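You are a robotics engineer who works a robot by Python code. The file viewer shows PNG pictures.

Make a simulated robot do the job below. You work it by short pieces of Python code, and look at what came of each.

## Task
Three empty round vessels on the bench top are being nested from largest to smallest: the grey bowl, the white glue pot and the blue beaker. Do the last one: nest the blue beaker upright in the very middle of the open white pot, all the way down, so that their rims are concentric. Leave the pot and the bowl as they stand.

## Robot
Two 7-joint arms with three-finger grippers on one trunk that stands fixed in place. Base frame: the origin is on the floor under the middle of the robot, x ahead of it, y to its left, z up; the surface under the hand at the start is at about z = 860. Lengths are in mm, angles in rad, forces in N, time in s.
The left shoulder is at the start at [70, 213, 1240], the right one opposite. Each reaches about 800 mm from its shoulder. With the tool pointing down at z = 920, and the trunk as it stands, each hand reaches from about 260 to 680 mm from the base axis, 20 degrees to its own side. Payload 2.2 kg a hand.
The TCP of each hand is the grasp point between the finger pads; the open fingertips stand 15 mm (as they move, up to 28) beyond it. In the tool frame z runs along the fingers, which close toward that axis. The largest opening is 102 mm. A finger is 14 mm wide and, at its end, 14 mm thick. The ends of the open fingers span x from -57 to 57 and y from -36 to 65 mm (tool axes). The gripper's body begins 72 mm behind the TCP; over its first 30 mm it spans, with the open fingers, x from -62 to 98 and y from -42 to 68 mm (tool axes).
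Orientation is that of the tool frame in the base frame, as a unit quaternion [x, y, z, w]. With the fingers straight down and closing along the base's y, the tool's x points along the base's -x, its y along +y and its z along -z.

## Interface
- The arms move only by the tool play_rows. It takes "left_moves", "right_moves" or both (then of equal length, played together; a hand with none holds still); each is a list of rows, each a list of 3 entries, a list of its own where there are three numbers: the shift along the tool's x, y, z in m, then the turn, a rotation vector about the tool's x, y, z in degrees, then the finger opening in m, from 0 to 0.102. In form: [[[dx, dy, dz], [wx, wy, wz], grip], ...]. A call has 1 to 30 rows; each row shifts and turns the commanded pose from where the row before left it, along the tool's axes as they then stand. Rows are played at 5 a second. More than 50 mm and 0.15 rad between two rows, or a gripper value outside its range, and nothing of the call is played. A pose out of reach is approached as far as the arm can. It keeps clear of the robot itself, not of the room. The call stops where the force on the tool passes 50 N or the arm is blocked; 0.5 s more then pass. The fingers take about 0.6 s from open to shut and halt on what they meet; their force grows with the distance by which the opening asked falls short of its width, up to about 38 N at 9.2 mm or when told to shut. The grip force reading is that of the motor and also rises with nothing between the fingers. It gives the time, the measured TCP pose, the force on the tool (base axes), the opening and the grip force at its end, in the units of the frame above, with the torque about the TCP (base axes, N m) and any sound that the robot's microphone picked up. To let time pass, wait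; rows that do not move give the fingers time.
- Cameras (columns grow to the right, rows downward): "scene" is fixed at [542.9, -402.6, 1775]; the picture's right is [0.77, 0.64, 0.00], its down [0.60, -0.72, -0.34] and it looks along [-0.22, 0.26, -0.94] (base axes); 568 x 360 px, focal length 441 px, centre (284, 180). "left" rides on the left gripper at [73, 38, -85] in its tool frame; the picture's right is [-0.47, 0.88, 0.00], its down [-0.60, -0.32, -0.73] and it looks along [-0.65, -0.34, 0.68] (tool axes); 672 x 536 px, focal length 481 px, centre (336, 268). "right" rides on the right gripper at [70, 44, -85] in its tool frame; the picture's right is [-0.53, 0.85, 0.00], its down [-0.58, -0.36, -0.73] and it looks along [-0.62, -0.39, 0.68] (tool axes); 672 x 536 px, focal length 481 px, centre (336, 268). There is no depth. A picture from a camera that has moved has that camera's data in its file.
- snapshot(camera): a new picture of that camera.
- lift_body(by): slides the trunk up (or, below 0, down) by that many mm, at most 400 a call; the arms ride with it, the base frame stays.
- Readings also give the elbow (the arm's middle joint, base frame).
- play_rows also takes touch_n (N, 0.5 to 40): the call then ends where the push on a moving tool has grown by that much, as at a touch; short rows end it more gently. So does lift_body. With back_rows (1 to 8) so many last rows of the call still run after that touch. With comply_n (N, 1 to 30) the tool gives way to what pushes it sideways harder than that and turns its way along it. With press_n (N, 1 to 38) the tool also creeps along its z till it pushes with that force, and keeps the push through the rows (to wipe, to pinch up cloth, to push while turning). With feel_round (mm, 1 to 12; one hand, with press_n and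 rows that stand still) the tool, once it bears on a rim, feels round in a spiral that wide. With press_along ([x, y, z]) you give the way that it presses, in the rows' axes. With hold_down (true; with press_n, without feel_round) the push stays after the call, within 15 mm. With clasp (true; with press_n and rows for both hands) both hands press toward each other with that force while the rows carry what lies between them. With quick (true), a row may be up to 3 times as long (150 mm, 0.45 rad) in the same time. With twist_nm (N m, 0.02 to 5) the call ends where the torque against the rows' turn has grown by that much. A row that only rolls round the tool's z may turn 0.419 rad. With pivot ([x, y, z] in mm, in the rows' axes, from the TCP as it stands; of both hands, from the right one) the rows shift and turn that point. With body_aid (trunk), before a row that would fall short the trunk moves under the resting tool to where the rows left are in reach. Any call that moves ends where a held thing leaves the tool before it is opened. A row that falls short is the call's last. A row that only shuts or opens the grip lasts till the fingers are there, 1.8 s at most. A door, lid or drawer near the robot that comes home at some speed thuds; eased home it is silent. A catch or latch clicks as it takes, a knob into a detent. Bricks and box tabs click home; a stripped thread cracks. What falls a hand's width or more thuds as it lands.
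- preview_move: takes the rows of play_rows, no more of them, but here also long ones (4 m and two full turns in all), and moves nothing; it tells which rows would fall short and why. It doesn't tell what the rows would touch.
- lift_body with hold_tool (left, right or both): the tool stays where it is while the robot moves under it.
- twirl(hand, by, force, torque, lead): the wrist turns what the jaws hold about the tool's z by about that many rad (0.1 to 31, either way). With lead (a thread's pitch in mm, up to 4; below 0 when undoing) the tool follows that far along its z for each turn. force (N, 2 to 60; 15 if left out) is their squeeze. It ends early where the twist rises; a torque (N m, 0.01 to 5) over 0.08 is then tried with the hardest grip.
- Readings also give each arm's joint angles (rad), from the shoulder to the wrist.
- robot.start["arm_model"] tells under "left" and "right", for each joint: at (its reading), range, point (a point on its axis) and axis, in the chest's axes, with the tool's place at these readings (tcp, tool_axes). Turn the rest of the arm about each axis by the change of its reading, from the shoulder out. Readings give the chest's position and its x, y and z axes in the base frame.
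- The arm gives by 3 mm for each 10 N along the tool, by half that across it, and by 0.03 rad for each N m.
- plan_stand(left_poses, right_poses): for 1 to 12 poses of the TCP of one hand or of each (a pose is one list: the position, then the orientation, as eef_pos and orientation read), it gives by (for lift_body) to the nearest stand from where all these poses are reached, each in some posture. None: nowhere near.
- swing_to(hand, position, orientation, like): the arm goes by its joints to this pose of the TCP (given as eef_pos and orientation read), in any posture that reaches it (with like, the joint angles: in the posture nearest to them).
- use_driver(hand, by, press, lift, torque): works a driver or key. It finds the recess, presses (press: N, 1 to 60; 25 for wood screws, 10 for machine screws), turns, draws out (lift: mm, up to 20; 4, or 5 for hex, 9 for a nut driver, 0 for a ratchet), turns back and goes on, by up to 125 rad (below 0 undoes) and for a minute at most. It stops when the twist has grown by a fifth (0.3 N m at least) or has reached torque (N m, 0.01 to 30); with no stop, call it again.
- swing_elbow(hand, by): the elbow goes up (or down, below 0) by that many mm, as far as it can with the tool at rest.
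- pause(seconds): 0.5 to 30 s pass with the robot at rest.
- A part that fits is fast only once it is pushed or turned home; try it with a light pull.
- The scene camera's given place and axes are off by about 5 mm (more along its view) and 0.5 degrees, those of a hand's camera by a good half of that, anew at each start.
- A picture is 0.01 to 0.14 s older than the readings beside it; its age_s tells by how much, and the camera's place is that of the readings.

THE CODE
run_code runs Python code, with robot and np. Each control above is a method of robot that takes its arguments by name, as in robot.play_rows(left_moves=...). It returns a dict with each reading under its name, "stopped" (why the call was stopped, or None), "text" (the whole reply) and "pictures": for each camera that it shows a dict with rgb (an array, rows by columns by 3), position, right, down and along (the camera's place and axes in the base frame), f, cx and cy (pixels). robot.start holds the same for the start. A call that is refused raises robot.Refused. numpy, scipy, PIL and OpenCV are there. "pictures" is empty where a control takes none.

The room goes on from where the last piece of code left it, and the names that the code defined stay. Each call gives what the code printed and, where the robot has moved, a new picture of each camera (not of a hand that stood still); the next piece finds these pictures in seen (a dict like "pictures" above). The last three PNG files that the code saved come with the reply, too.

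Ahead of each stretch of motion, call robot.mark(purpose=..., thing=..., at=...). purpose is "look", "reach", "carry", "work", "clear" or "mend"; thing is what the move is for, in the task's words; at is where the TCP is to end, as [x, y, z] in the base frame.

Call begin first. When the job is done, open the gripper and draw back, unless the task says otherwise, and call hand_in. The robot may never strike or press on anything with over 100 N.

Request:
begin()

```text
The code runs in /workdir/runs/start0.
clock: 0.0
left_eef_pos: [408.4, -67.7, 1262.6]
left_orientation: [-0.001, 1.0, 0.0, 0.0]
left_ft_force: [0.4, -0.7, -0.4]
left_torque: [-0.01, 0.0, 0.0]
left_gripper_width: 99.9
left_grip_force: 0.1
left_joint angles: [2.026, 0.002, -1.354, 1.292, -1.173, 1.883, -1.737]
left_elbow: [339.3, 186.4, 1379.1]
right_eef_pos: [305.9, -343.1, 1153.4]
right_orientation: [0.0, 1.0, 0.0, 0.0]
right_ft_force: [0.7, 0.0, -1.2]
right_torque: [0.0, 0.02, 0.02]
right_gripper_width: 99.8
right_grip_force: 0.1
right_joint angles: [1.11, 1.48, -0.578, 2.267, -1.241, 2.0, -2.302]
right_elbow: [119.5, -511.0, 1242.1]
trunk travel left (down, up): [-778.0, 162.0]
chest position: [-0.4, 0.9, 1239.5]
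chest axes: [[1.0, 0.0002, 0.0], [-0.0002, 1.0, 0.0], [0.0, 0.0, 1.0]]
at 0 s; pictures: scene, right, left
```

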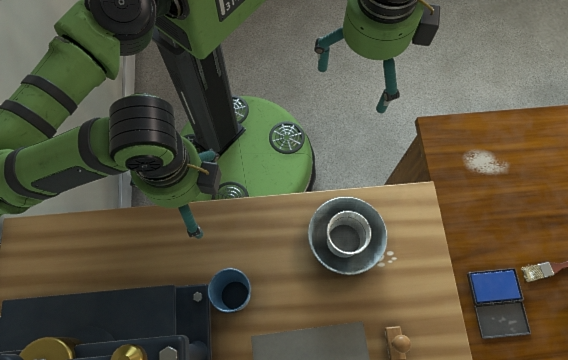

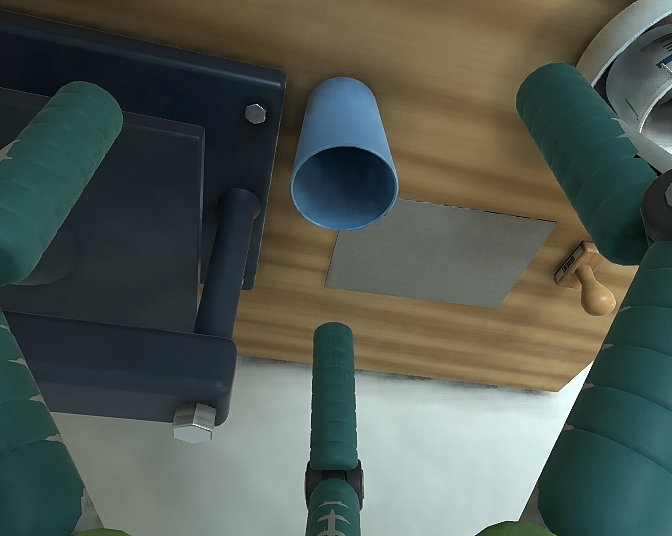

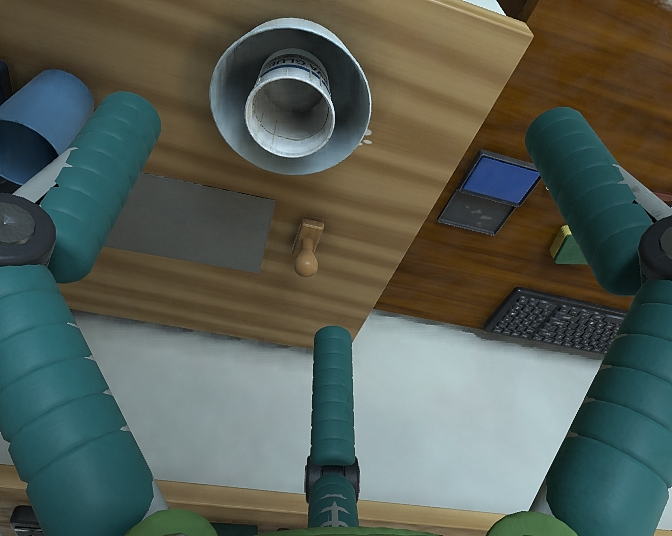

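```python
from PIL import Image
import cv2, os
print(os.getcwd())
S=robot.start
for k,v in S.items():
    if k not in('pictures','text'): print(k,v)
for k,p in S['pictures'].items():
    print(k,{a:b for a,b in p.items() if a!='rgb'})
    Image.fromarray(p['rgb']).save(f'start_{k}.jpg',quality=98)
def crop(p,box,s,name):
    im=Image.fromarray(p['rgb']).crop(box); im=im.resize((im.width*s,im.height*s),Image.BICUBIC); im.save(name)
P0=S['pictures']
crop(P0['scene'],(170,170,430,360),5,'a.png')
crop(P0['right'],(240,50,440,250),5,'b.png')
crop(P0['left'],(190,0,390,200),5,'c.png')
```

```text
/workdir/runs/start0
stopped None
clock 0.0
left_eef_pos [408.4, -67.7, 1262.6]
left_orientation [-0.001, 1.0, 0.0, 0.0]
left_ft_force [0.4, -0.7, -0.4]
left_torque [-0.01, 0.0, 0.0]
left_gripper_width 99.9
left_grip_force 0.1
left_joint angles [2.026, 0.002, -1.354, 1.292, -1.173, 1.883, -1.737]
left_elbow [339.3, 186.4, 1379.1]
right_eef_pos [305.9, -343.1, 1153.4]
right_orientation [0.0, 1.0, 0.0, 0.0]
right_ft_force [0.7, 0.0, -1.2]
right_torque [0.0, 0.02, 0.02]
right_gripper_width 99.8
right_grip_force 0.1
right_joint angles [1.11, 1.48, -0.578, 2.267, -1.241, 2.0, -2.302]
right_elbow [119.5, -511.0, 1242.1]
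trunk travel left (down, up) [-778.0, 162.0]
chest position [-0.4, 0.9, 1239.5]
chest axes [[1.0, 0.0002, 0.0], [-0.0002, 1.0, 0.0], [0.0, 0.0, 1.0]]
arm_model {'left': {'at': [2.02685, 0.00244, -1.35368, 1.29154, -1.17199, 1.88356, -1.73748], 'range': [[-1.15192, 2.96706], [-0.40143, 2.56563], [-2.56563, 2.56563], [0.03491, 2.51327], [-2.86234, 2.86234], [-2.00713, 2.00713], [-3.00197, 3.00197]], 'point': [[70.0, 146.2, 0.0], [70.0, 213.3, 0.0], [151.2, 213.5, 39.9], [338.1, 186.0, 138.4], [377.7, 110.2, 176.5], [407.7, -67.4, 234.9], [407.8, -67.4, 179.9]], 'axis': [[0.0, -1.0, 0.0], [-0.4405, 0.0, 0.8978], [-0.8978, -0.0025, -0.4405], [0.4306, -0.2154, -0.8765], [-0.1583, 0.938, -0.3083], [0.986, 0.1666, 0.0005], [-0.0006, 0.0006, 1.0]], 'slides': [False, False, False, False, False, False, False], 'tcp': [407.9, -67.5, 21.4], 'tool_axes': [[-1.0, -0.0008, -0.0006], [-0.0008, 1.0, -0.0006], [0.0006, -0.0006, -1.0]]}, 'right': {'at': [1.10951, 1.47934, -0.57753, 2.26736, -1.24058, 1.99962, -2.30191], 'range': [[-1.15192, 2.96706], [-0.40143, 2.56563], [-2.56563, 2.56563], [0.03491, 2.51327], [-2.86234, 2.86234], [-2.00713, 2.00713], [-3.00197, 3.00197]], 'point': [[70.0, -146.2, 0.0], [70.0, -213.3, 0.0], [77.4, -303.4, -3.7], [119.4, -512.2, 2.3], [191.1, -472.9, 47.9], [306.0, -344.7, 126.6], [306.0, -344.7, 71.6]], 'axis': [[0.0, -1.0, 0.0], [-0.4452, 0.0, -0.8954], [0.0817, -0.9958, -0.0406], [-0.504, -0.0765, 0.8603], [0.6072, 0.6771, 0.4158], [-0.7445, 0.6676, 0.0001], [0.0, 0.0001, -1.0]], 'slides': [False, False, False, False, False, False, False], 'tcp': [306.0, -344.7, -86.9], 'tool_axes': [[-1.0, -0.0001, 0.0], [-0.0001, 1.0, 0.0001], [0.0, 0.0001, -1.0]]}}
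scene {'position': array([ 542.9, -402.6, 1775. ]), 'right': array([0.7678, 0.6406, 0.    ]), 'down': array([ 0.603 , -0.7227, -0.3378]), 'along': array([-0.2164,  0.2594, -0.9412]), 'f': 441.1, 'cx': 284.0, 'cy': 180.0, 'age_s': 0.078}
right {'position': array([ 236.7, -300. , 1238.7]), 'right': array([ 5.334e-01,  8.459e-01, -8.000e-04]), 'down': array([ 0.5778, -0.3637,  0.7307]), 'along': array([ 0.6178, -0.3901, -0.6827]), 'f': 480.6, 'cx': 336.0, 'cy': 268.0, 'age_s': 0.032}
left {'position': array([ 333.6,  -30. , 1344.3]), 'right': array([0.4633, 0.8862, 0.    ]), 'down': array([ 0.6041, -0.3158,  0.7316]), 'along': array([ 0.6484, -0.339 , -0.6817]), 'f': 480.6, 'cx': 336.0, 'cy': 268.0, 'age_s': 0.04}
at 0 s; pictures: a.png, b.png, c.png
```

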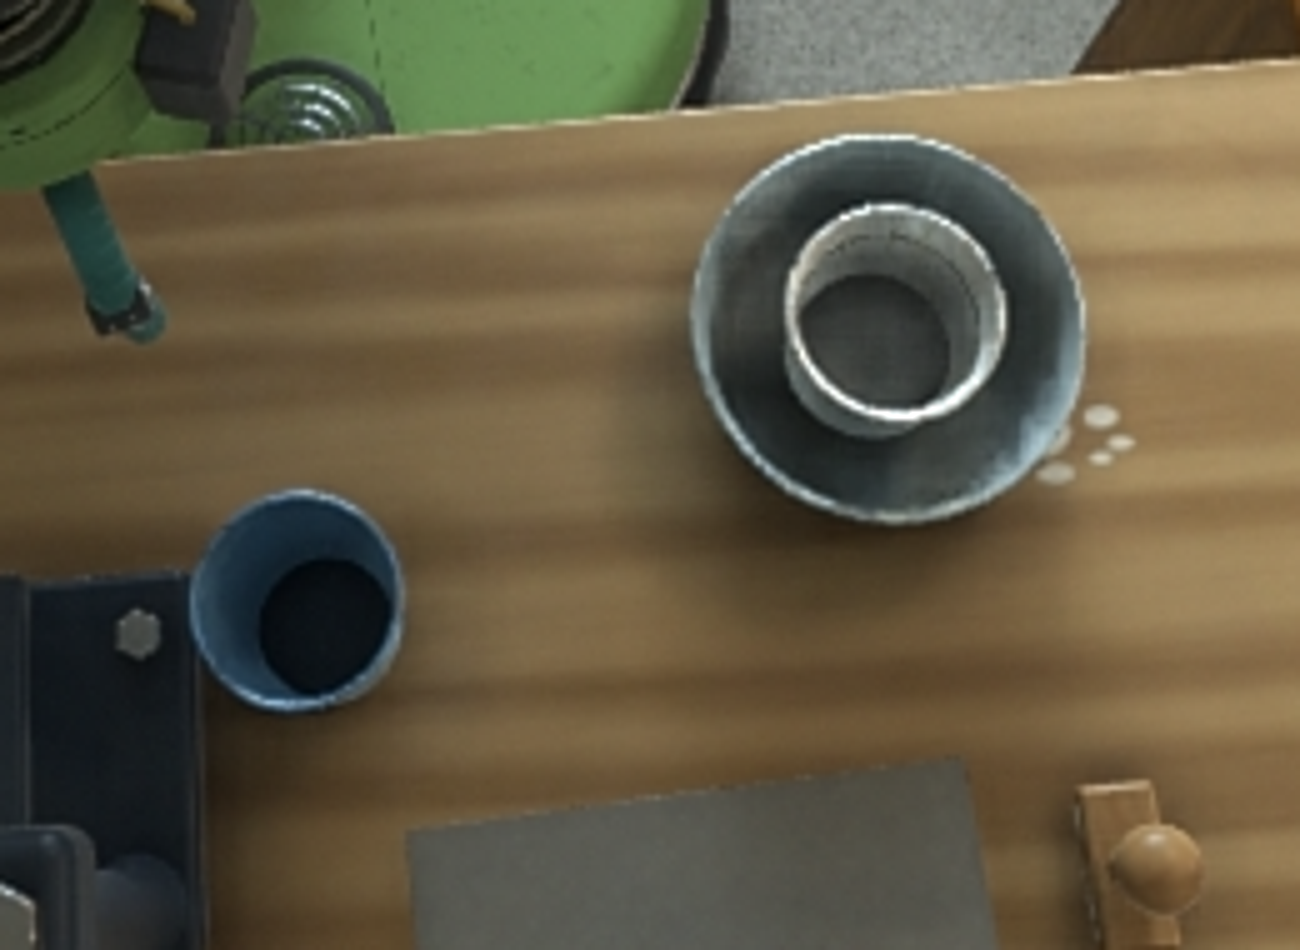

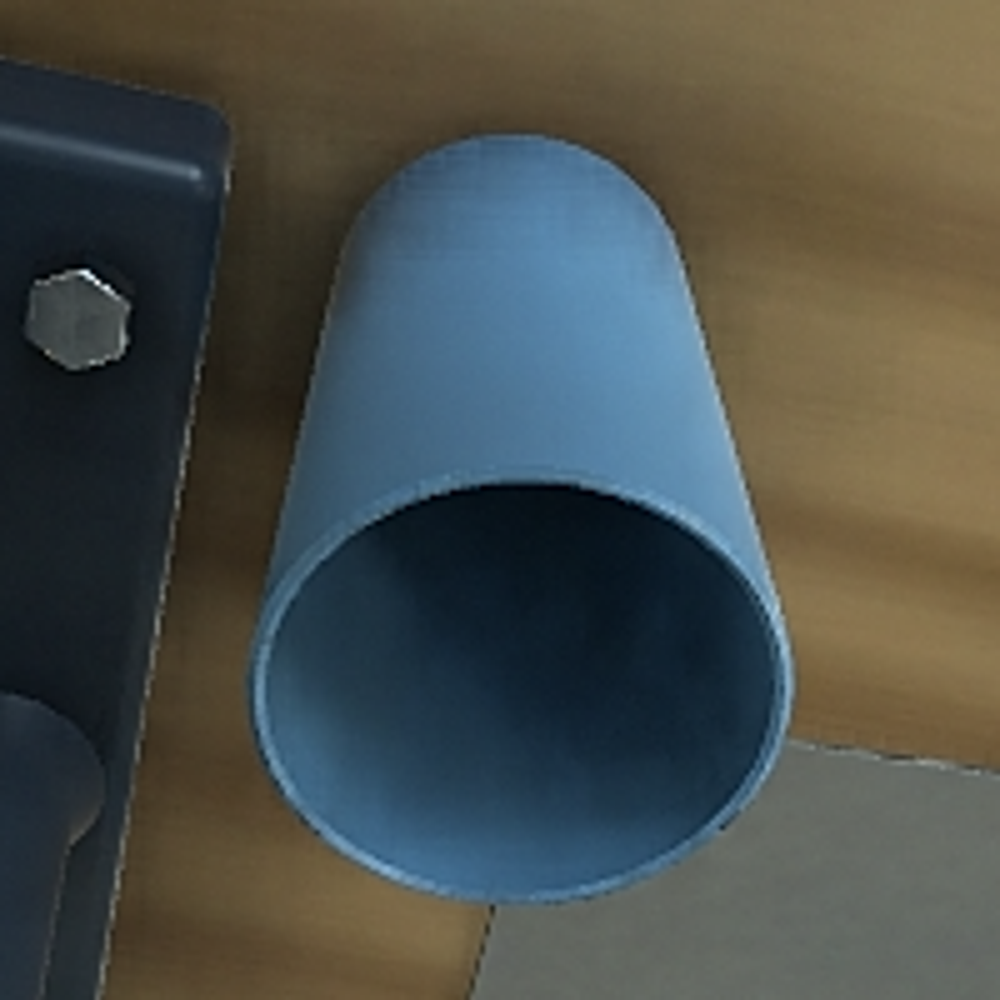

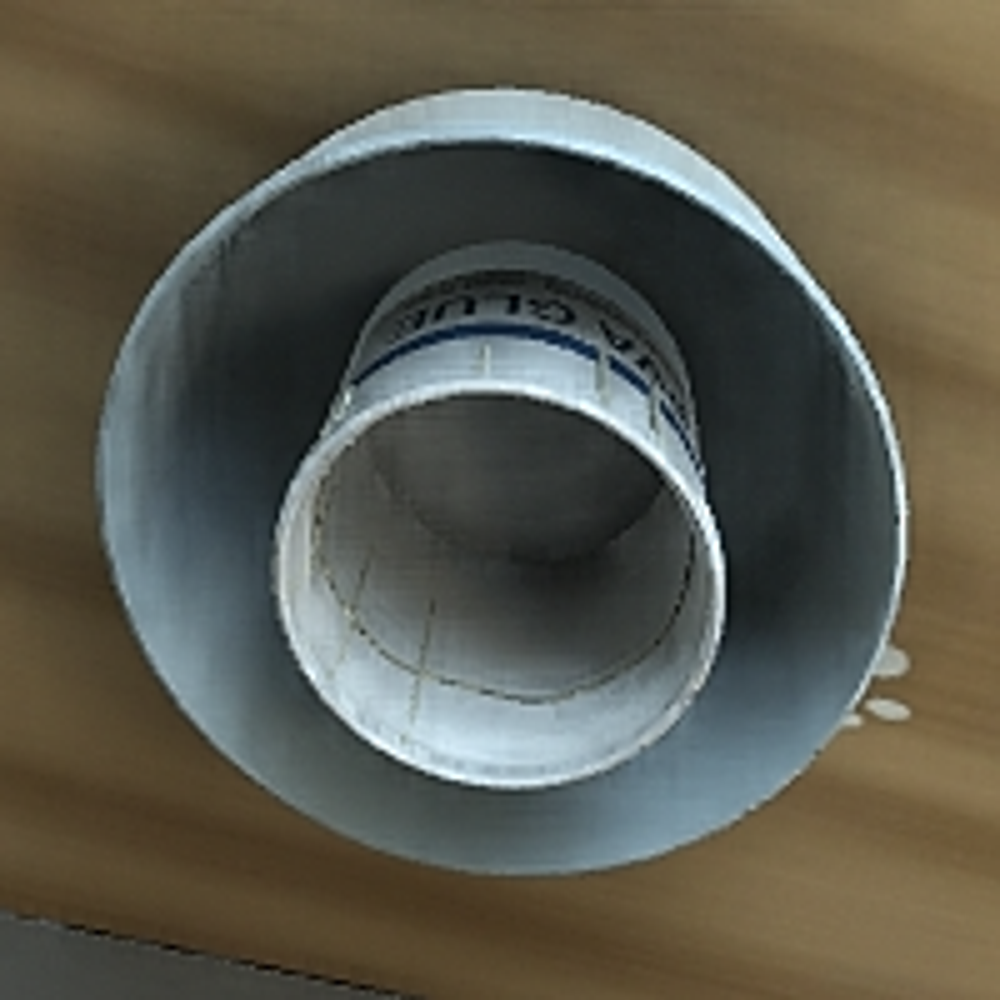

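```python
from scipy.optimize import least_squares
from scipy.spatial.transform import Rotation as Rot
from scipy.ndimage import map_coordinates, gaussian_filter
def proj(p,X):
    d=np.atleast_2d(X)-p['position']
    z=d@p['along']
    return np.c_[p['cx']+p['f']*(d@p['right'])/z, p['cy']+p['f']*(d@p['down'])/z]
def ray(p,uv):
    uv=np.atleast_2d(np.array(uv,float))
    return p['along']+((uv[:,0]-p['cx'])/p['f'])[:,None]*p['right']+((uv[:,1]-p['cy'])/p['f'])[:,None]*p['down']
def onz(p,uv,z):
    r=ray(p,uv); t=(z-p['position'][2])/r[:,2]
    return p['position']+t[:,None]*r
def circ(c,r,n=180):
    a=np.linspace(0,2*np.pi,n,endpoint=False)
    return np.c_[c[0]+r*np.cos(a),c[1]+r*np.sin(a),np.full(n,c[2])]
def fit2d(xy):
    A=np.c_[2*xy,np.ones(len(xy))]; s=np.linalg.lstsq(A,(xy**2).sum(1),rcond=None)[0]
    r=np.sqrt(s[2]+s[0]**2+s[1]**2)
    return s[:2],r,np.std(np.linalg.norm(xy-s[:2],axis=1)-r)
def cv(pts,o,s=5): return np.array(pts,float)/s+np.array(o)
bk_s=cv([(300,488),(405,595),(295,714),(190,603),(375,520),(222,523),(372,680),(220,680)],(170,170))
bk_r=cv([(520,468),(795,685),(520,906),(249,685),(720,832),(330,838),(350,523),(700,528)],(240,50))
pot_s=cv([(893,201),(1008,315),(897,424),(784,312),(975,236),(815,235),(975,392),(818,392)],(170,170))
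pot_l=cv([(490,379),(727,595),(510,789),(273,575),(660,443),(340,430),(660,730),(340,722)],(190,0))
bw_s=cv([(880,133),(1086,325),(895,525),(691,320)],(170,170))
bw_l=cv([(490,135),(908,520),(530,877),(96,480)],(190,0))
for nm,obs in dict(bk=[('scene',bk_s),('right',bk_r)],pot=[('scene',pot_s),('left',pot_l)],bw=[('scene',bw_s),('left',bw_l)]).items():
    for z in range(910,1011,10):
        print(nm,z,[ (np.round(f[0],1),round(f[1],1),round(f[2],2)) for f in [fit2d(onz(P0[c],uv,z)[:,:2]) for c,uv in obs]])
def tri(obs):
    A=np.zeros((3,3));b=np.zeros(3);R=[]
    for p,uv in obs:
        r=ray(p,uv)[0]; r/=np.linalg.norm(r); M=np.eye(3)-np.outer(r,r); A+=M;b+=M@p['position'];R.append((M,p['position']))
    X=np.linalg.solve(A,b)
    return X.round(1),[round(float(np.linalg.norm(M@(X-o))),1) for M,o in R]
print(tri([(P0['scene'],cv([(965,757)],(170,170))),(P0['right'],(557,221)),(P0['left'],(276,199))]))
```

```text
bk 910 [(array([ 407. , -402.2]), np.float64(41.6), np.float64(0.45)), (array([ 456.4, -430.4]), np.float64(46.1), np.float64(0.49))]
bk 920 [(array([ 408.6, -402.2]), np.float64(41.1), np.float64(0.45)), (array([ 449.7, -426.4]), np.float64(44.7), np.float64(0.47))]
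bk 930 [(array([ 410.1, -402.2]), np.float64(40.6), np.float64(0.44)), (array([ 443. , -422.5]), np.float64(43.3), np.float64(0.46))]
bk 940 [(array([ 411.7, -402.2]), np.float64(40.1), np.float64(0.44)), (array([ 436.4, -418.5]), np.float64(41.9), np.float64(0.44))]
bk 950 [(array([ 413.3, -402.2]), np.float64(39.7), np.float64(0.43)), (array([ 429.7, -414.5]), np.float64(40.5), np.float64(0.43))]
bk 960 [(array([ 414.8, -402.2]), np.float64(39.2), np.float64(0.43)), (array([ 423. , -410.6]), np.float64(39.1), np.float64(0.41))]
bk 970 [(array([ 416.4, -402.2]), np.float64(38.7), np.float64(0.42)), (array([ 416.3, -406.6]), np.float64(37.7), np.float64(0.4))]
bk 980 [(array([ 418. , -402.2]), np.float64(38.2), np.float64(0.42)), (array([ 409.6, -402.6]), np.float64(36.3), np.float64(0.38))]
bk 990 [(array([ 419.6, -402.2]), np.float64(37.7), np.float64(0.41)), (array([ 402.9, -398.7]), np.float64(34.9), np.float64(0.37))]
bk 1000 [(array([ 421.1, -402.2]), np.float64(37.2), np.float64(0.41)), (array([ 396.3, -394.7]), np.float64(33.5), np.float64(0.35))]
bk 1010 [(array([ 422.7, -402.2]), np.float64(36.8), np.float64(0.4)), (array([ 389.6, -390.7]), np.float64(32.1), np.float64(0.34))]
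pot 910 [(array([ 515. , -165.9]), np.float64(45.0), np.float64(0.65)), (array([ 533.1, -186. ]), np.float64(44.8), np.float64(0.6))]
pot 920 [(array([ 515.3, -168.6]), np.float64(44.5), np.float64(0.65)), (array([ 528.5, -182.4]), np.float64(43.8), np.float64(0.59))]
pot 930 [(array([ 515.6, -171.3]), np.float64(44.0), np.float64(0.64)), (array([ 524. , -178.8]), np.float64(42.8), np.float64(0.57))]
pot 940 [(array([ 515.9, -174.1]), np.float64(43.5), np.float64(0.63)), (array([ 519.4, -175.2]), np.float64(41.7), np.float64(0.56))]
pot 950 [(array([ 516.2, -176.8]), np.float64(42.9), np.float64(0.62)), (array([ 514.8, -171.6]), np.float64(40.7), np.float64(0.55))]
pot 960 [(array([ 516.6, -179.5]), np.float64(42.4), np.float64(0.61)), (array([ 510.2, -168. ]), np.float64(39.7), np.float64(0.53))]
pot 970 [(array([ 516.9, -182.3]), np.float64(41.9), np.float64(0.61)), (array([ 505.6, -164.4]), np.float64(38.6), np.float64(0.52))]
pot 980 [(array([ 517.2, -185. ]), np.float64(41.4), np.float64(0.6)), (array([ 501. , -160.8]), np.float64(37.6), np.float64(0.5))]
pot 990 [(array([ 517.5, -187.8]), np.float64(40.9), np.float64(0.59)), (array([ 496.4, -157.2]), np.float64(36.6), np.float64(0.49))]
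pot 1000 [(array([ 517.9, -190.5]), np.float64(40.3), np.float64(0.58)), (array([ 491.8, -153.7]), np.float64(35.5), np.float64(0.48))]
pot 1010 [(array([ 518.2, -193.2]), np.float64(39.8), np.float64(0.58)), (array([ 487.2, -150.1]), np.float64(34.5), np.float64(0.46))]
bw 910 [(array([ 515.7, -171.7]), np.float64(79.1), np.float64(0.36)), (array([ 525.1, -179.8]), np.float64(78.3), np.float64(0.53))]
bw 920 [(array([ 516. , -174.4]), np.float64(78.2), np.float64(0.36)), (array([ 520.7, -176.3]), np.float64(76.5), np.float64(0.52))]
bw 930 [(array([ 516.3, -177. ]), np.float64(77.3), np.float64(0.35)), (array([ 516.3, -172.9]), np.float64(74.7), np.float64(0.5))]
bw 940 [(array([ 516.7, -179.7]), np.float64(76.4), np.float64(0.35)), (array([ 511.9, -169.4]), np.float64(72.9), np.float64(0.49))]
bw 950 [(array([ 517. , -182.4]), np.float64(75.5), np.float64(0.35)), (array([ 507.5, -166. ]), np.float64(71.1), np.float64(0.48))]
bw 960 [(array([ 517.3, -185. ]), np.float64(74.5), np.float64(0.34)), (array([ 503.1, -162.5]), np.float64(69.3), np.float64(0.47))]
bw 970 [(array([ 517.6, -187.7]), np.float64(73.6), np.float64(0.34)), (array([ 498.6, -159.1]), np.float64(67.5), np.float64(0.46))]
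bw 980 [(array([ 517.9, -190.4]), np.float64(72.7), np.float64(0.33)), (array([ 494.2, -155.6]), np.float64(65.7), np.float64(0.44))]
bw 990 [(array([ 518.2, -193. ]), np.float64(71.8), np.float64(0.33)), (array([ 489.8, -152.2]), np.float64(63.9), np.float64(0.43))]
bw 1000 [(array([ 518.5, -195.7]), np.float64(70.9), np.float64(0.32)), (array([ 485.4, -148.7]), np.float64(62.1), np.float64(0.42))]
bw 1010 [(array([ 518.9, -198.4]), np.float64(70.0), np.float64(0.32)), (array([ 481. , -145.3]), np.float64(60.3), np.float64(0.41))]
(array([ 643.4, -280.1,  858.9]), [1.9, 2.6, 1.2])
at 0 s; pictures: none, as the robot has not moved
```

```python
np.set_printoptions(suppress=True,precision=3,linewidth=160)
print('base bolt',tri([(P0['scene'],(197.6,297)),(P0['right'],(255.5,114.5))]))
print('top bolt',tri([(P0['scene'],(168,355)),(P0['right'],(193,434))]))
foot=cv([(350,225),(385,180),(440,146),(510,133),(580,147),(635,181),(670,225)],(240,50))
for z in (857,860,863): print('foot',z,fit2d(onz(P0['right'],foot,z)[:,:2]))
crop(P0['scene'],(0,200,284,360),5,'a.png')
crop(P0['right'],(0,0,672,536),2,'b.png')
crop(P0['right'],(552,0,672,180),6,'c.png')
```

```text
base bolt (array([ 365.7, -453.3,  897.4]), [1.8, 1.8])
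top bolt (array([ 431.4, -524.5, 1111.9]), [1.5, 1.5])
foot 857 (array([ 417.321, -408.343]), np.float64(30.703861026453158), np.float64(0.07006780104699754))
foot 860 (array([ 415.901, -407.492]), np.float64(30.46254171004914), np.float64(0.0695170978687316))
foot 863 (array([ 414.482, -406.64 ]), np.float64(30.221222393614003), np.float64(0.06896639469047904))
at 0 s; pictures: a.png, b.png, c.png
```

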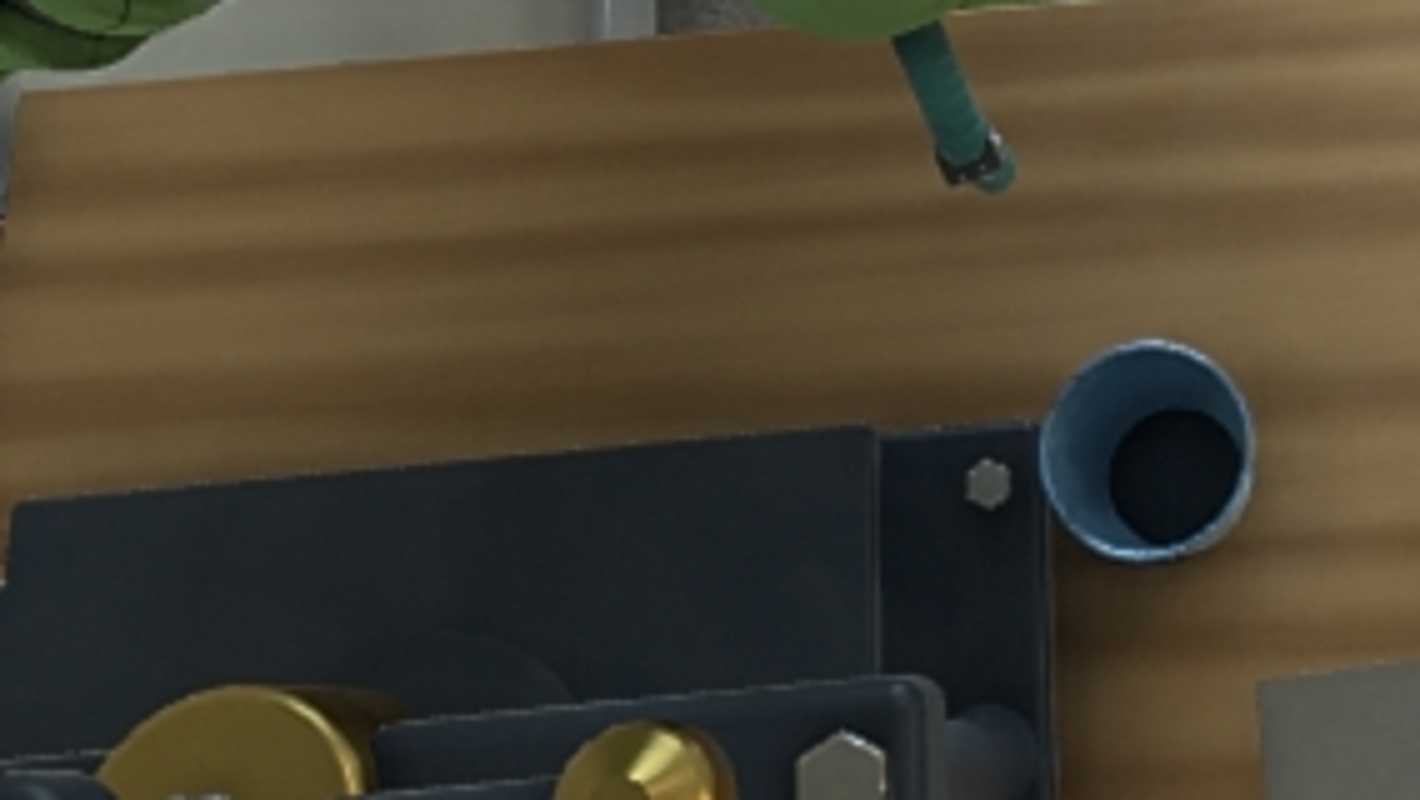

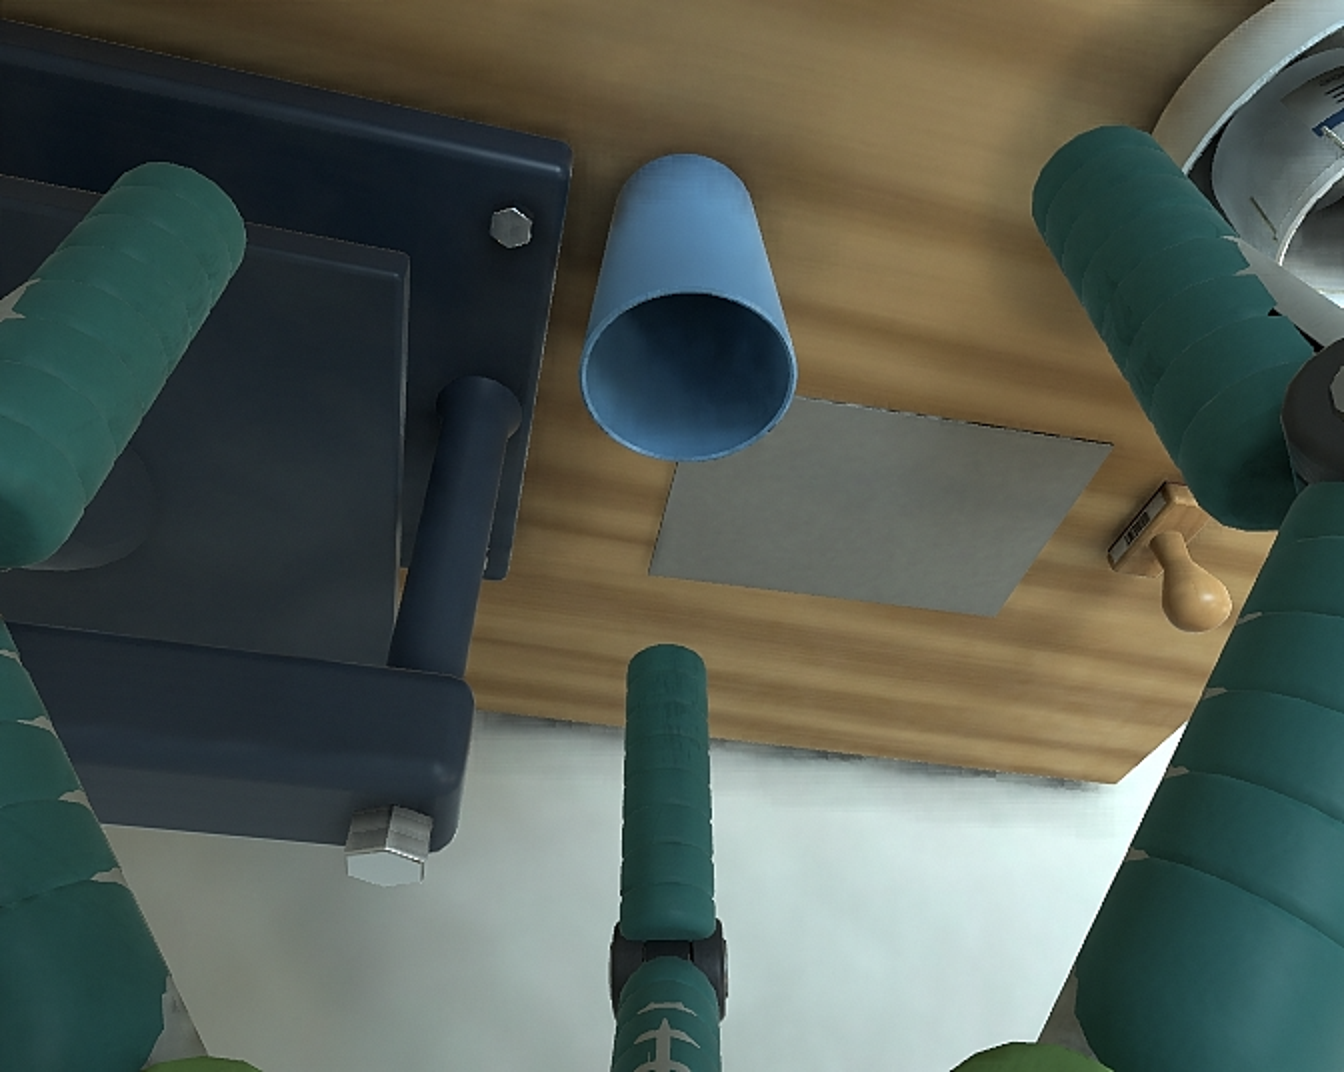

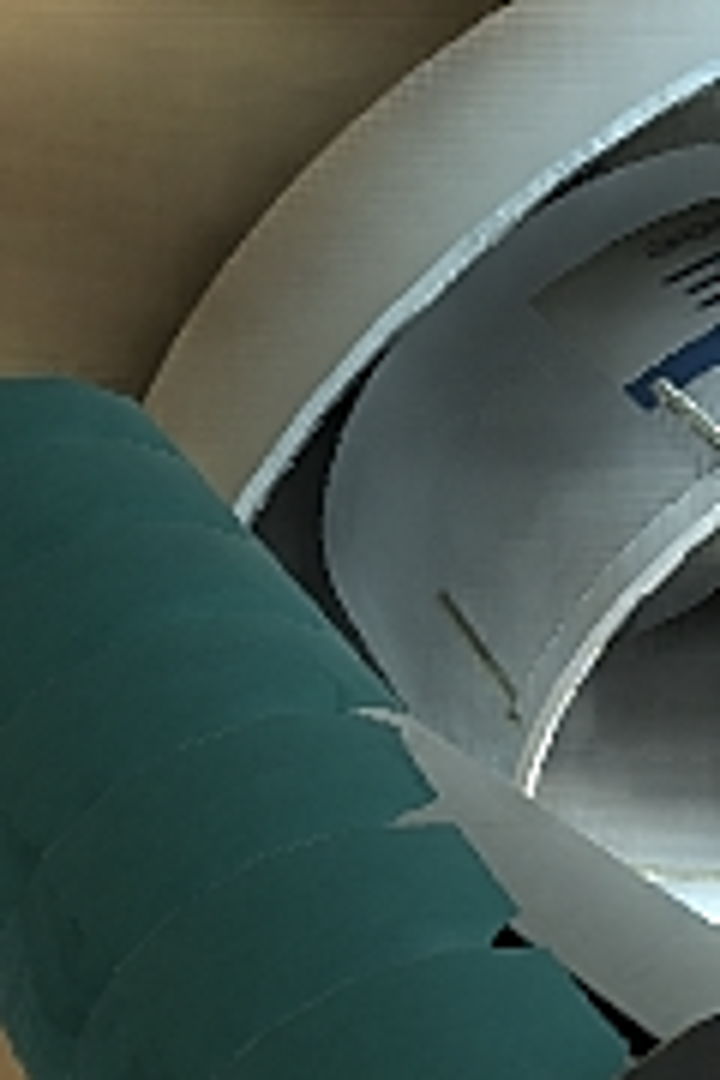

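```python
print('platen corner',tri([(P0['scene'],(174.5,285.5)),(P0['right'],(203,133))]))
print('beam corner',tri([(P0['scene'],(183,337)),(P0['right'],(220,387))]))
st=S
def pose(r,h='right'): return np.array(r[h+'_eef_pos'],float),Rot.from_quat(r[h+'_orientation'])
DOWN=Rot.from_quat([0,1,0,0])
def yawR(d): return Rot.from_euler('z',d,degrees=True)*DOWN
def rows_from(p0,R0,way,grip):
    rows=[];p,R=p0,R0
    for i,(q,Q) in enumerate(way):
        g=grip[i] if hasattr(grip,'__len__') else grip
        rows.append([list(map(float,R.inv().apply(q-p)/1000)),list(map(float,(R.inv()*Q).as_rotvec(degrees=True))),float(g)])
        p,R=q,Q
    return rows
def ease(n):
    t=np.arange(1,n+1)/n; return t*t*(3-2*t)
def line(p0,R0,p1,R1,n):
    w=(R1*R0.inv()).as_rotvec()
    return [(p0+(np.array(p1,float)-p0)*s,Rot.from_rotvec(w*s)*R0) for s in ease(n)]
def show(r,h='right'):
    print({k:v for k,v in r.items() if (k.startswith(h) or k in('stopped','clock','chest position','left_eef_pos','left_orientation') or 'sound' in k)})
p0,R0=pose(st)
way=[(np.array(a,float),yawR(b)) for a,b in [((416,-406,1015),0),((416,-406,966),0),((416,-406,1030),0),((450,-330,1075),-30),((517,-175,1075),-75),((517,-175,972),-75),((517,-175,1075),-75)]]
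print(robot.preview_move(right_moves=rows_from(p0,R0,way,0.1))['text'])
```

```text
platen corner (array([ 333.1, -461.2,  962.7]), [1.3, 1.3])
beam corner (array([ 425.6, -498.9, 1090. ]), [3.9, 3.9])
every row is in reach
at 0 s; pictures: scene
```

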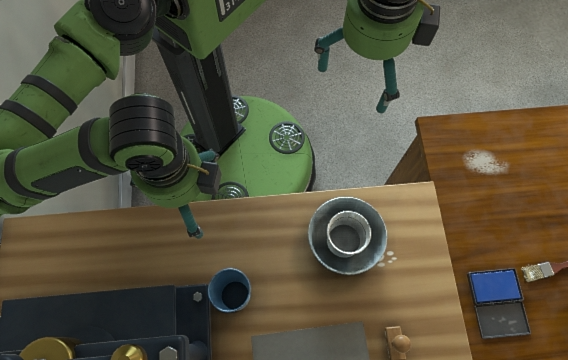

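```python
def snap(cam,n=3):
    ps=[robot.snapshot(camera=cam)['pictures'][cam] for _ in range(n)]
    p=dict(ps[-1]); p['rgb']=np.mean([q['rgb'].astype(float) for q in ps],0).round().astype(np.uint8); return p
V0={c:snap(c) for c in('scene','left','right')}
tgt=[416,-406,1012]
robot.mark(purpose='reach',thing='blue beaker',at=tgt)
p0,R0=pose(st)
# gently curved path that ends going down
c1=np.array([405,-400,1095.])
way=[((1-s)**2*p0+2*s*(1-s)*c1+s*s*np.array(tgt),DOWN) for s in ease(10)]
st=robot.play_rows(right_moves=rows_from(p0,R0,way,0.1))
show(st)
V1={c:snap(c) for c in('scene','left','right')}; st1=st
```

```text
{'stopped': None, 'clock': 2.5, 'left_eef_pos': [408.5, -67.7, 1262.6], 'left_orientation': [-0.001, 1.0, 0.0, 0.0], 'right_eef_pos': [416.8, -409.0, 1011.0], 'right_orientation': [0.0, 1.0, 0.0, 0.0], 'right_ft_force': [0.5, -0.8, -0.3], 'right_torque': [0.0, -0.01, -0.02], 'right_gripper_width': 99.8, 'right_grip_force': 0.1, 'right_joint angles': [0.845, 1.321, -0.77, 1.841, -1.707, 1.702, -2.7], 'right_elbow': [153.9, -502.3, 1194.4], "right joints allow a turn about the tool's z of": [5.76, -0.175], 'chest position': [-0.4, 0.9, 1239.5]}
at 3 s; pictures: scene, right
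```

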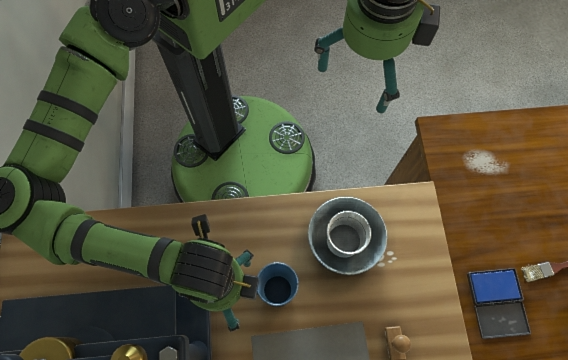

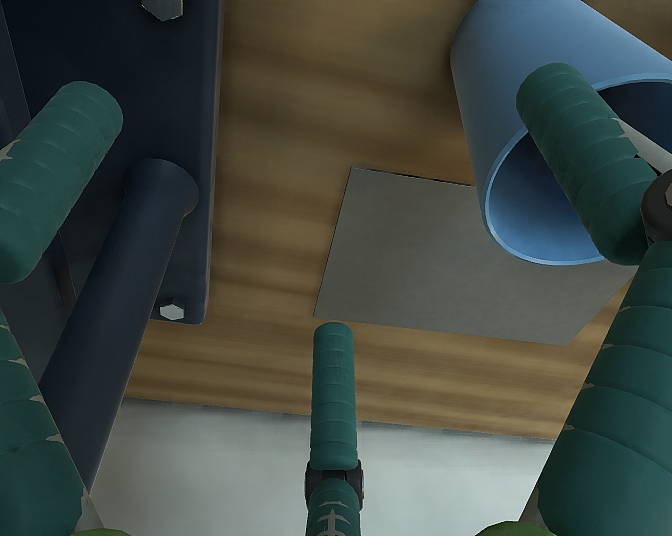

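```python
print(st['text'])
V1b={c:snap(c) for c in('scene','left','right')}
for c in V1: print(c,np.abs(V1[c]['rgb'].astype(float)-V1b[c]['rgb']).mean(),np.abs(gaussian_filter(V1[c]['rgb'].astype(float).mean(2)-V1b[c]['rgb'].mean(2),1)).max())
crop(V1b['scene'],(170,170,430,360),5,'a.png')
crop(V1b['right'],(412,0,672,290),4,'b.png')
crop(V1b['left'],(0,0,420,260),3,'c.png')
```

```text
clock: 2.5
left_eef_pos: [408.5, -67.7, 1262.6]
left_orientation: [-0.001, 1.0, 0.0, 0.0]
left_ft_force: [-0.9, -0.6, 0.1]
left_torque: [-0.03, -0.05, -0.04]
left_gripper_width: 99.9
left_grip_force: 0.1
left_joint angles: [2.026, 0.003, -1.354, 1.292, -1.173, 1.883, -1.737]
left_elbow: [339.3, 186.4, 1379.1]
right_eef_pos: [416.8, -409.0, 1011.0]
right_orientation: [0.0, 1.0, 0.0, 0.0]
right_ft_force: [0.5, -0.8, -0.3]
right_torque: [0.0, -0.01, -0.02]
right_gripper_width: 99.8
right_grip_force: 0.1
right_joint angles: [0.845, 1.321, -0.77, 1.841, -1.707, 1.702, -2.7]
right_elbow: [153.9, -502.3, 1194.4]
right joints allow a turn about the tool's z of: [5.76, -0.175]
trunk travel left (down, up): [-778.0, 162.0]
chest position: [-0.4, 0.9, 1239.5]
chest axes: [[1.0, 0.0, 0.0], [0.0, 1.0, 0.0], [0.0, 0.0, 1.0]]
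scene 0.5010775299947835 1.0201031852538427
left 0.9895981402511254 2.5777544194964936
right 1.8211129989931296 5.105316002273857
at 3 s; pictures: a.png, b.png, c.png
```

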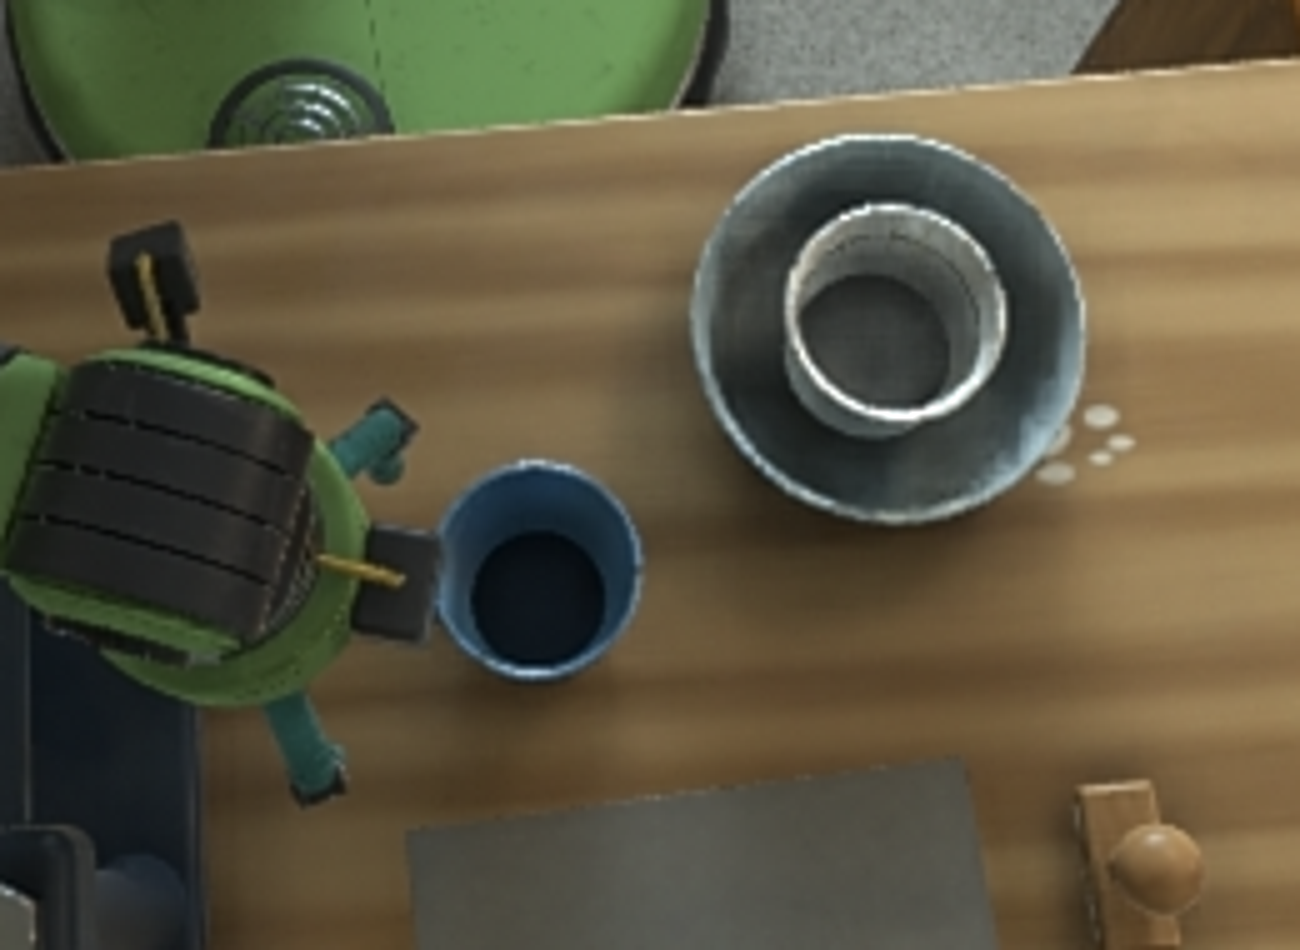

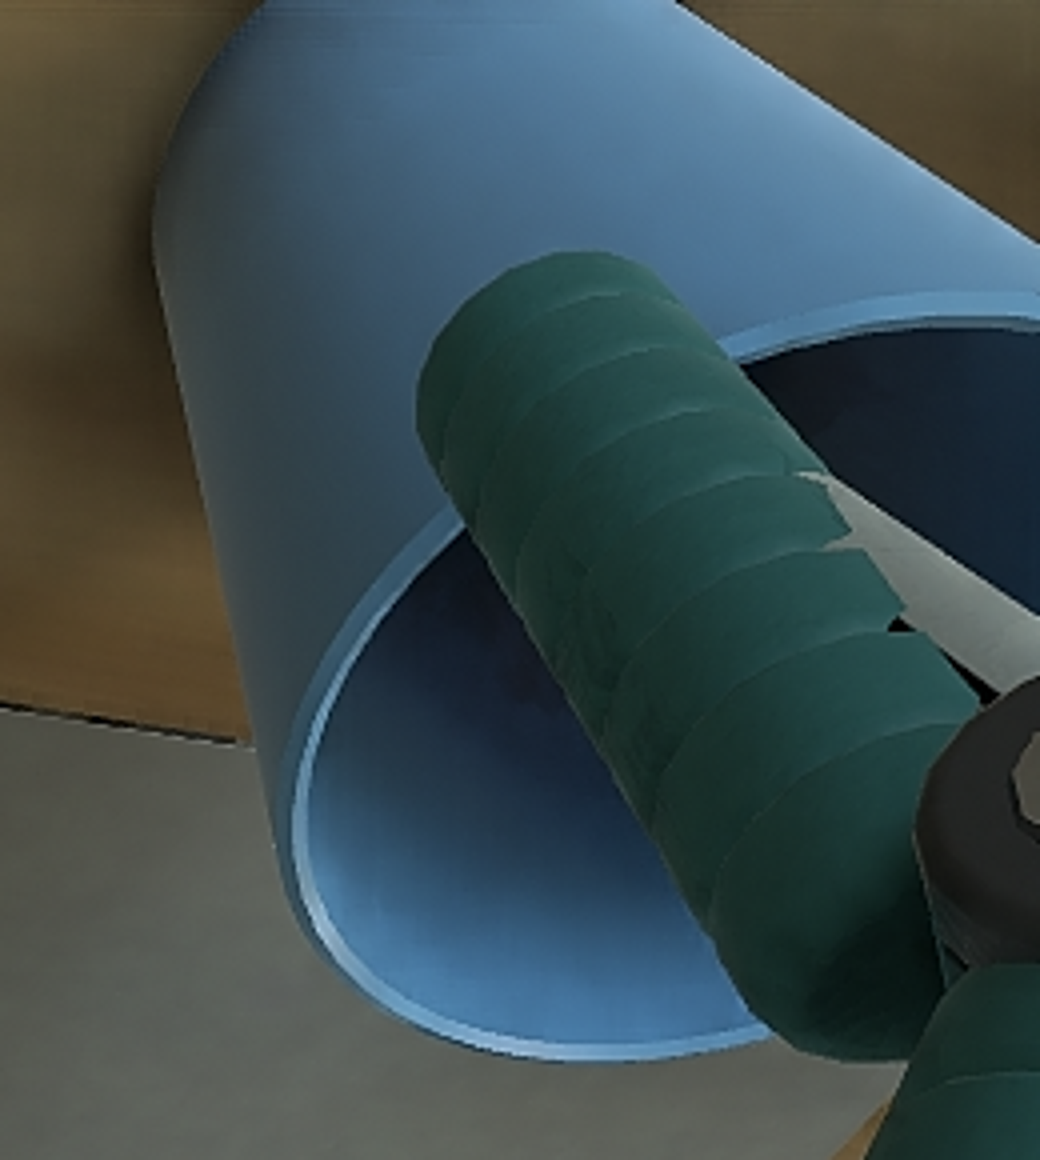

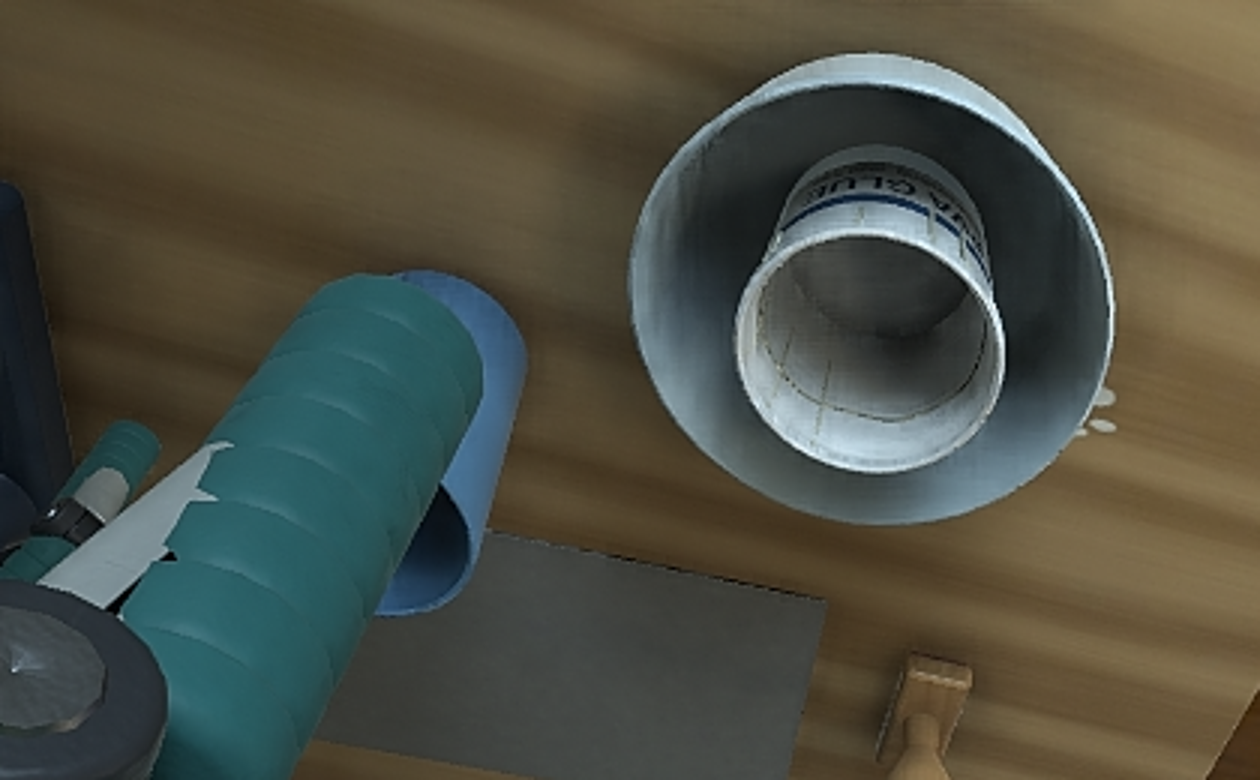

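```python
bk1_r=cv([(760,353),(850,327),(950,315),(1030,318),(455,523),(380,600),(320,700),(293,820),(305,910),(360,980),(450,1036),(580,1062),(700,1054),(760,1040)],(412,0),4)
bk1_s=cv([(535,459),(644,570),(535,684),(470,484),(612,490),(612,650),(465,652)],(170,170))
ft1_r=cv([(255,7),(215,52),(180,112),(158,175)],(412,0),4)
for z in (964,967,970,973,976):
    print(z,fit2d(onz(V1['right'],bk1_r,z)[:,:2]),fit2d(onz(V1['scene'],bk1_s,z)[:,:2]),fit2d(onz(V0['right'],bk_r,z)[:,:2]))
for V in(V0,V1):
  for c in('right','left'): print({a:b for a,b in V[c].items() if a!='rgb'})
def fk(r,h='right'):
    m=S['arm_model'][h]; q=np.array(r[h+'_joint angles'])-np.array(m['at'])
    p=np.array(m['tcp']);A=np.array(m['tool_axes'])
    for i in range(6,-1,-1):
        ax=np.array(m['axis'][i]);ax/=np.linalg.norm(ax);R=Rot.from_rotvec(ax*q[i]);o=np.array(m['point'][i])
        p=R.apply(p-o)+o;A=R.apply(A)
    C=np.array(r['chest axes'])
    return p@C+np.array(r['chest position']),A@C
print(fk(S),fk(st1))
crop(V0['right'],(230,80,580,330),4,'a.png')
crop(V1['right'],(130,140,600,360),3,'b.png')
crop(V0['left'],(200,0,560,360),4,'c.png')
```

```text
964 (array([ 479.833, -342.21 ]), np.float64(38.43043814259115), np.float64(0.18024983503072353)) (array([ 474.483, -339.271]), np.float64(39.122577772618804), np.float64(0.44861538383029115)) (array([ 420.314, -408.964]), np.float64(38.512441496351364), np.float64(0.4084037035854501))
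967 (array([ 476.803, -342.711]), np.float64(37.55899963595351), np.float64(0.1761625371842485)) (array([ 474.736, -339.505]), np.float64(38.97785800280985), np.float64(0.4469558941243958)) (array([ 418.309, -407.774]), np.float64(38.09184694051354), np.float64(0.40394352480585916))
970 (array([ 473.773, -343.212]), np.float64(36.68756112931606), np.float64(0.1720752393377761)) (array([ 474.989, -339.74 ]), np.float64(38.83313823299587), np.float64(0.44529640441848717)) (array([ 416.303, -406.584]), np.float64(37.671252384673465), np.float64(0.39948334602623714))
973 (array([ 470.743, -343.713]), np.float64(35.816122622673724), np.float64(0.16798794149131535)) (array([ 475.242, -339.974]), np.float64(38.688418463181506), np.float64(0.44363691471258665)) (array([ 414.298, -405.394]), np.float64(37.25065782883302), np.float64(0.39502316724664144))
976 (array([ 467.712, -344.214]), np.float64(34.944684116034885), np.float64(0.16390064364483972)) (array([ 475.495, -340.208]), np.float64(38.543698693372214), np.float64(0.4419774250066846)) (array([ 412.293, -404.204]), np.float64(36.83006327299415), np.float64(0.39056298846705445))
{'position': array([ 236.7, -300. , 1238.7]), 'right': array([ 0.533,  0.846, -0.001]), 'down': array([ 0.578, -0.364,  0.731]), 'along': array([ 0.618, -0.39 , -0.683]), 'f': 480.6, 'cx': 336.0, 'cy': 268.0, 'age_s': 0.032}
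{'position': array([ 333.6,  -30. , 1344.3]), 'right': array([0.463, 0.886, 0.   ]), 'down': array([ 0.604, -0.316,  0.732]), 'along': array([ 0.648, -0.339, -0.682]), 'f': 480.6, 'cx': 336.0, 'cy': 268.0, 'age_s': 0.04}
{'position': array([ 346.2, -364.3, 1096.3]), 'right': array([ 0.534,  0.845, -0.001]), 'down': array([ 0.578, -0.365,  0.73 ]), 'along': array([ 0.617, -0.391, -0.684]), 'f': 480.6, 'cx': 336.0, 'cy': 268.0, 'age_s': 0.024}
{'position': array([ 333.6,  -30. , 1344.3]), 'right': array([ 0.463,  0.886, -0.   ]), 'down': array([ 0.604, -0.316,  0.732]), 'along': array([ 0.648, -0.339, -0.682]), 'f': 480.6, 'cx': 336.0, 'cy': 268.0, 'age_s': 0.032}
(array([ 305.652, -344.059, 1152.674]), array([[-1.   ,  0.001, -0.   ],
       [ 0.001,  1.   , -0.001],
       [ 0.   , -0.001, -1.   ]])) (array([ 415.457, -407.195, 1011.327]), array([[-1.   , -0.001,  0.001],
       [-0.001,  1.   , -0.001],
       [-0.001, -0.001, -1.   ]]))
at 3 s; pictures: a.png, b.png, c.png
```

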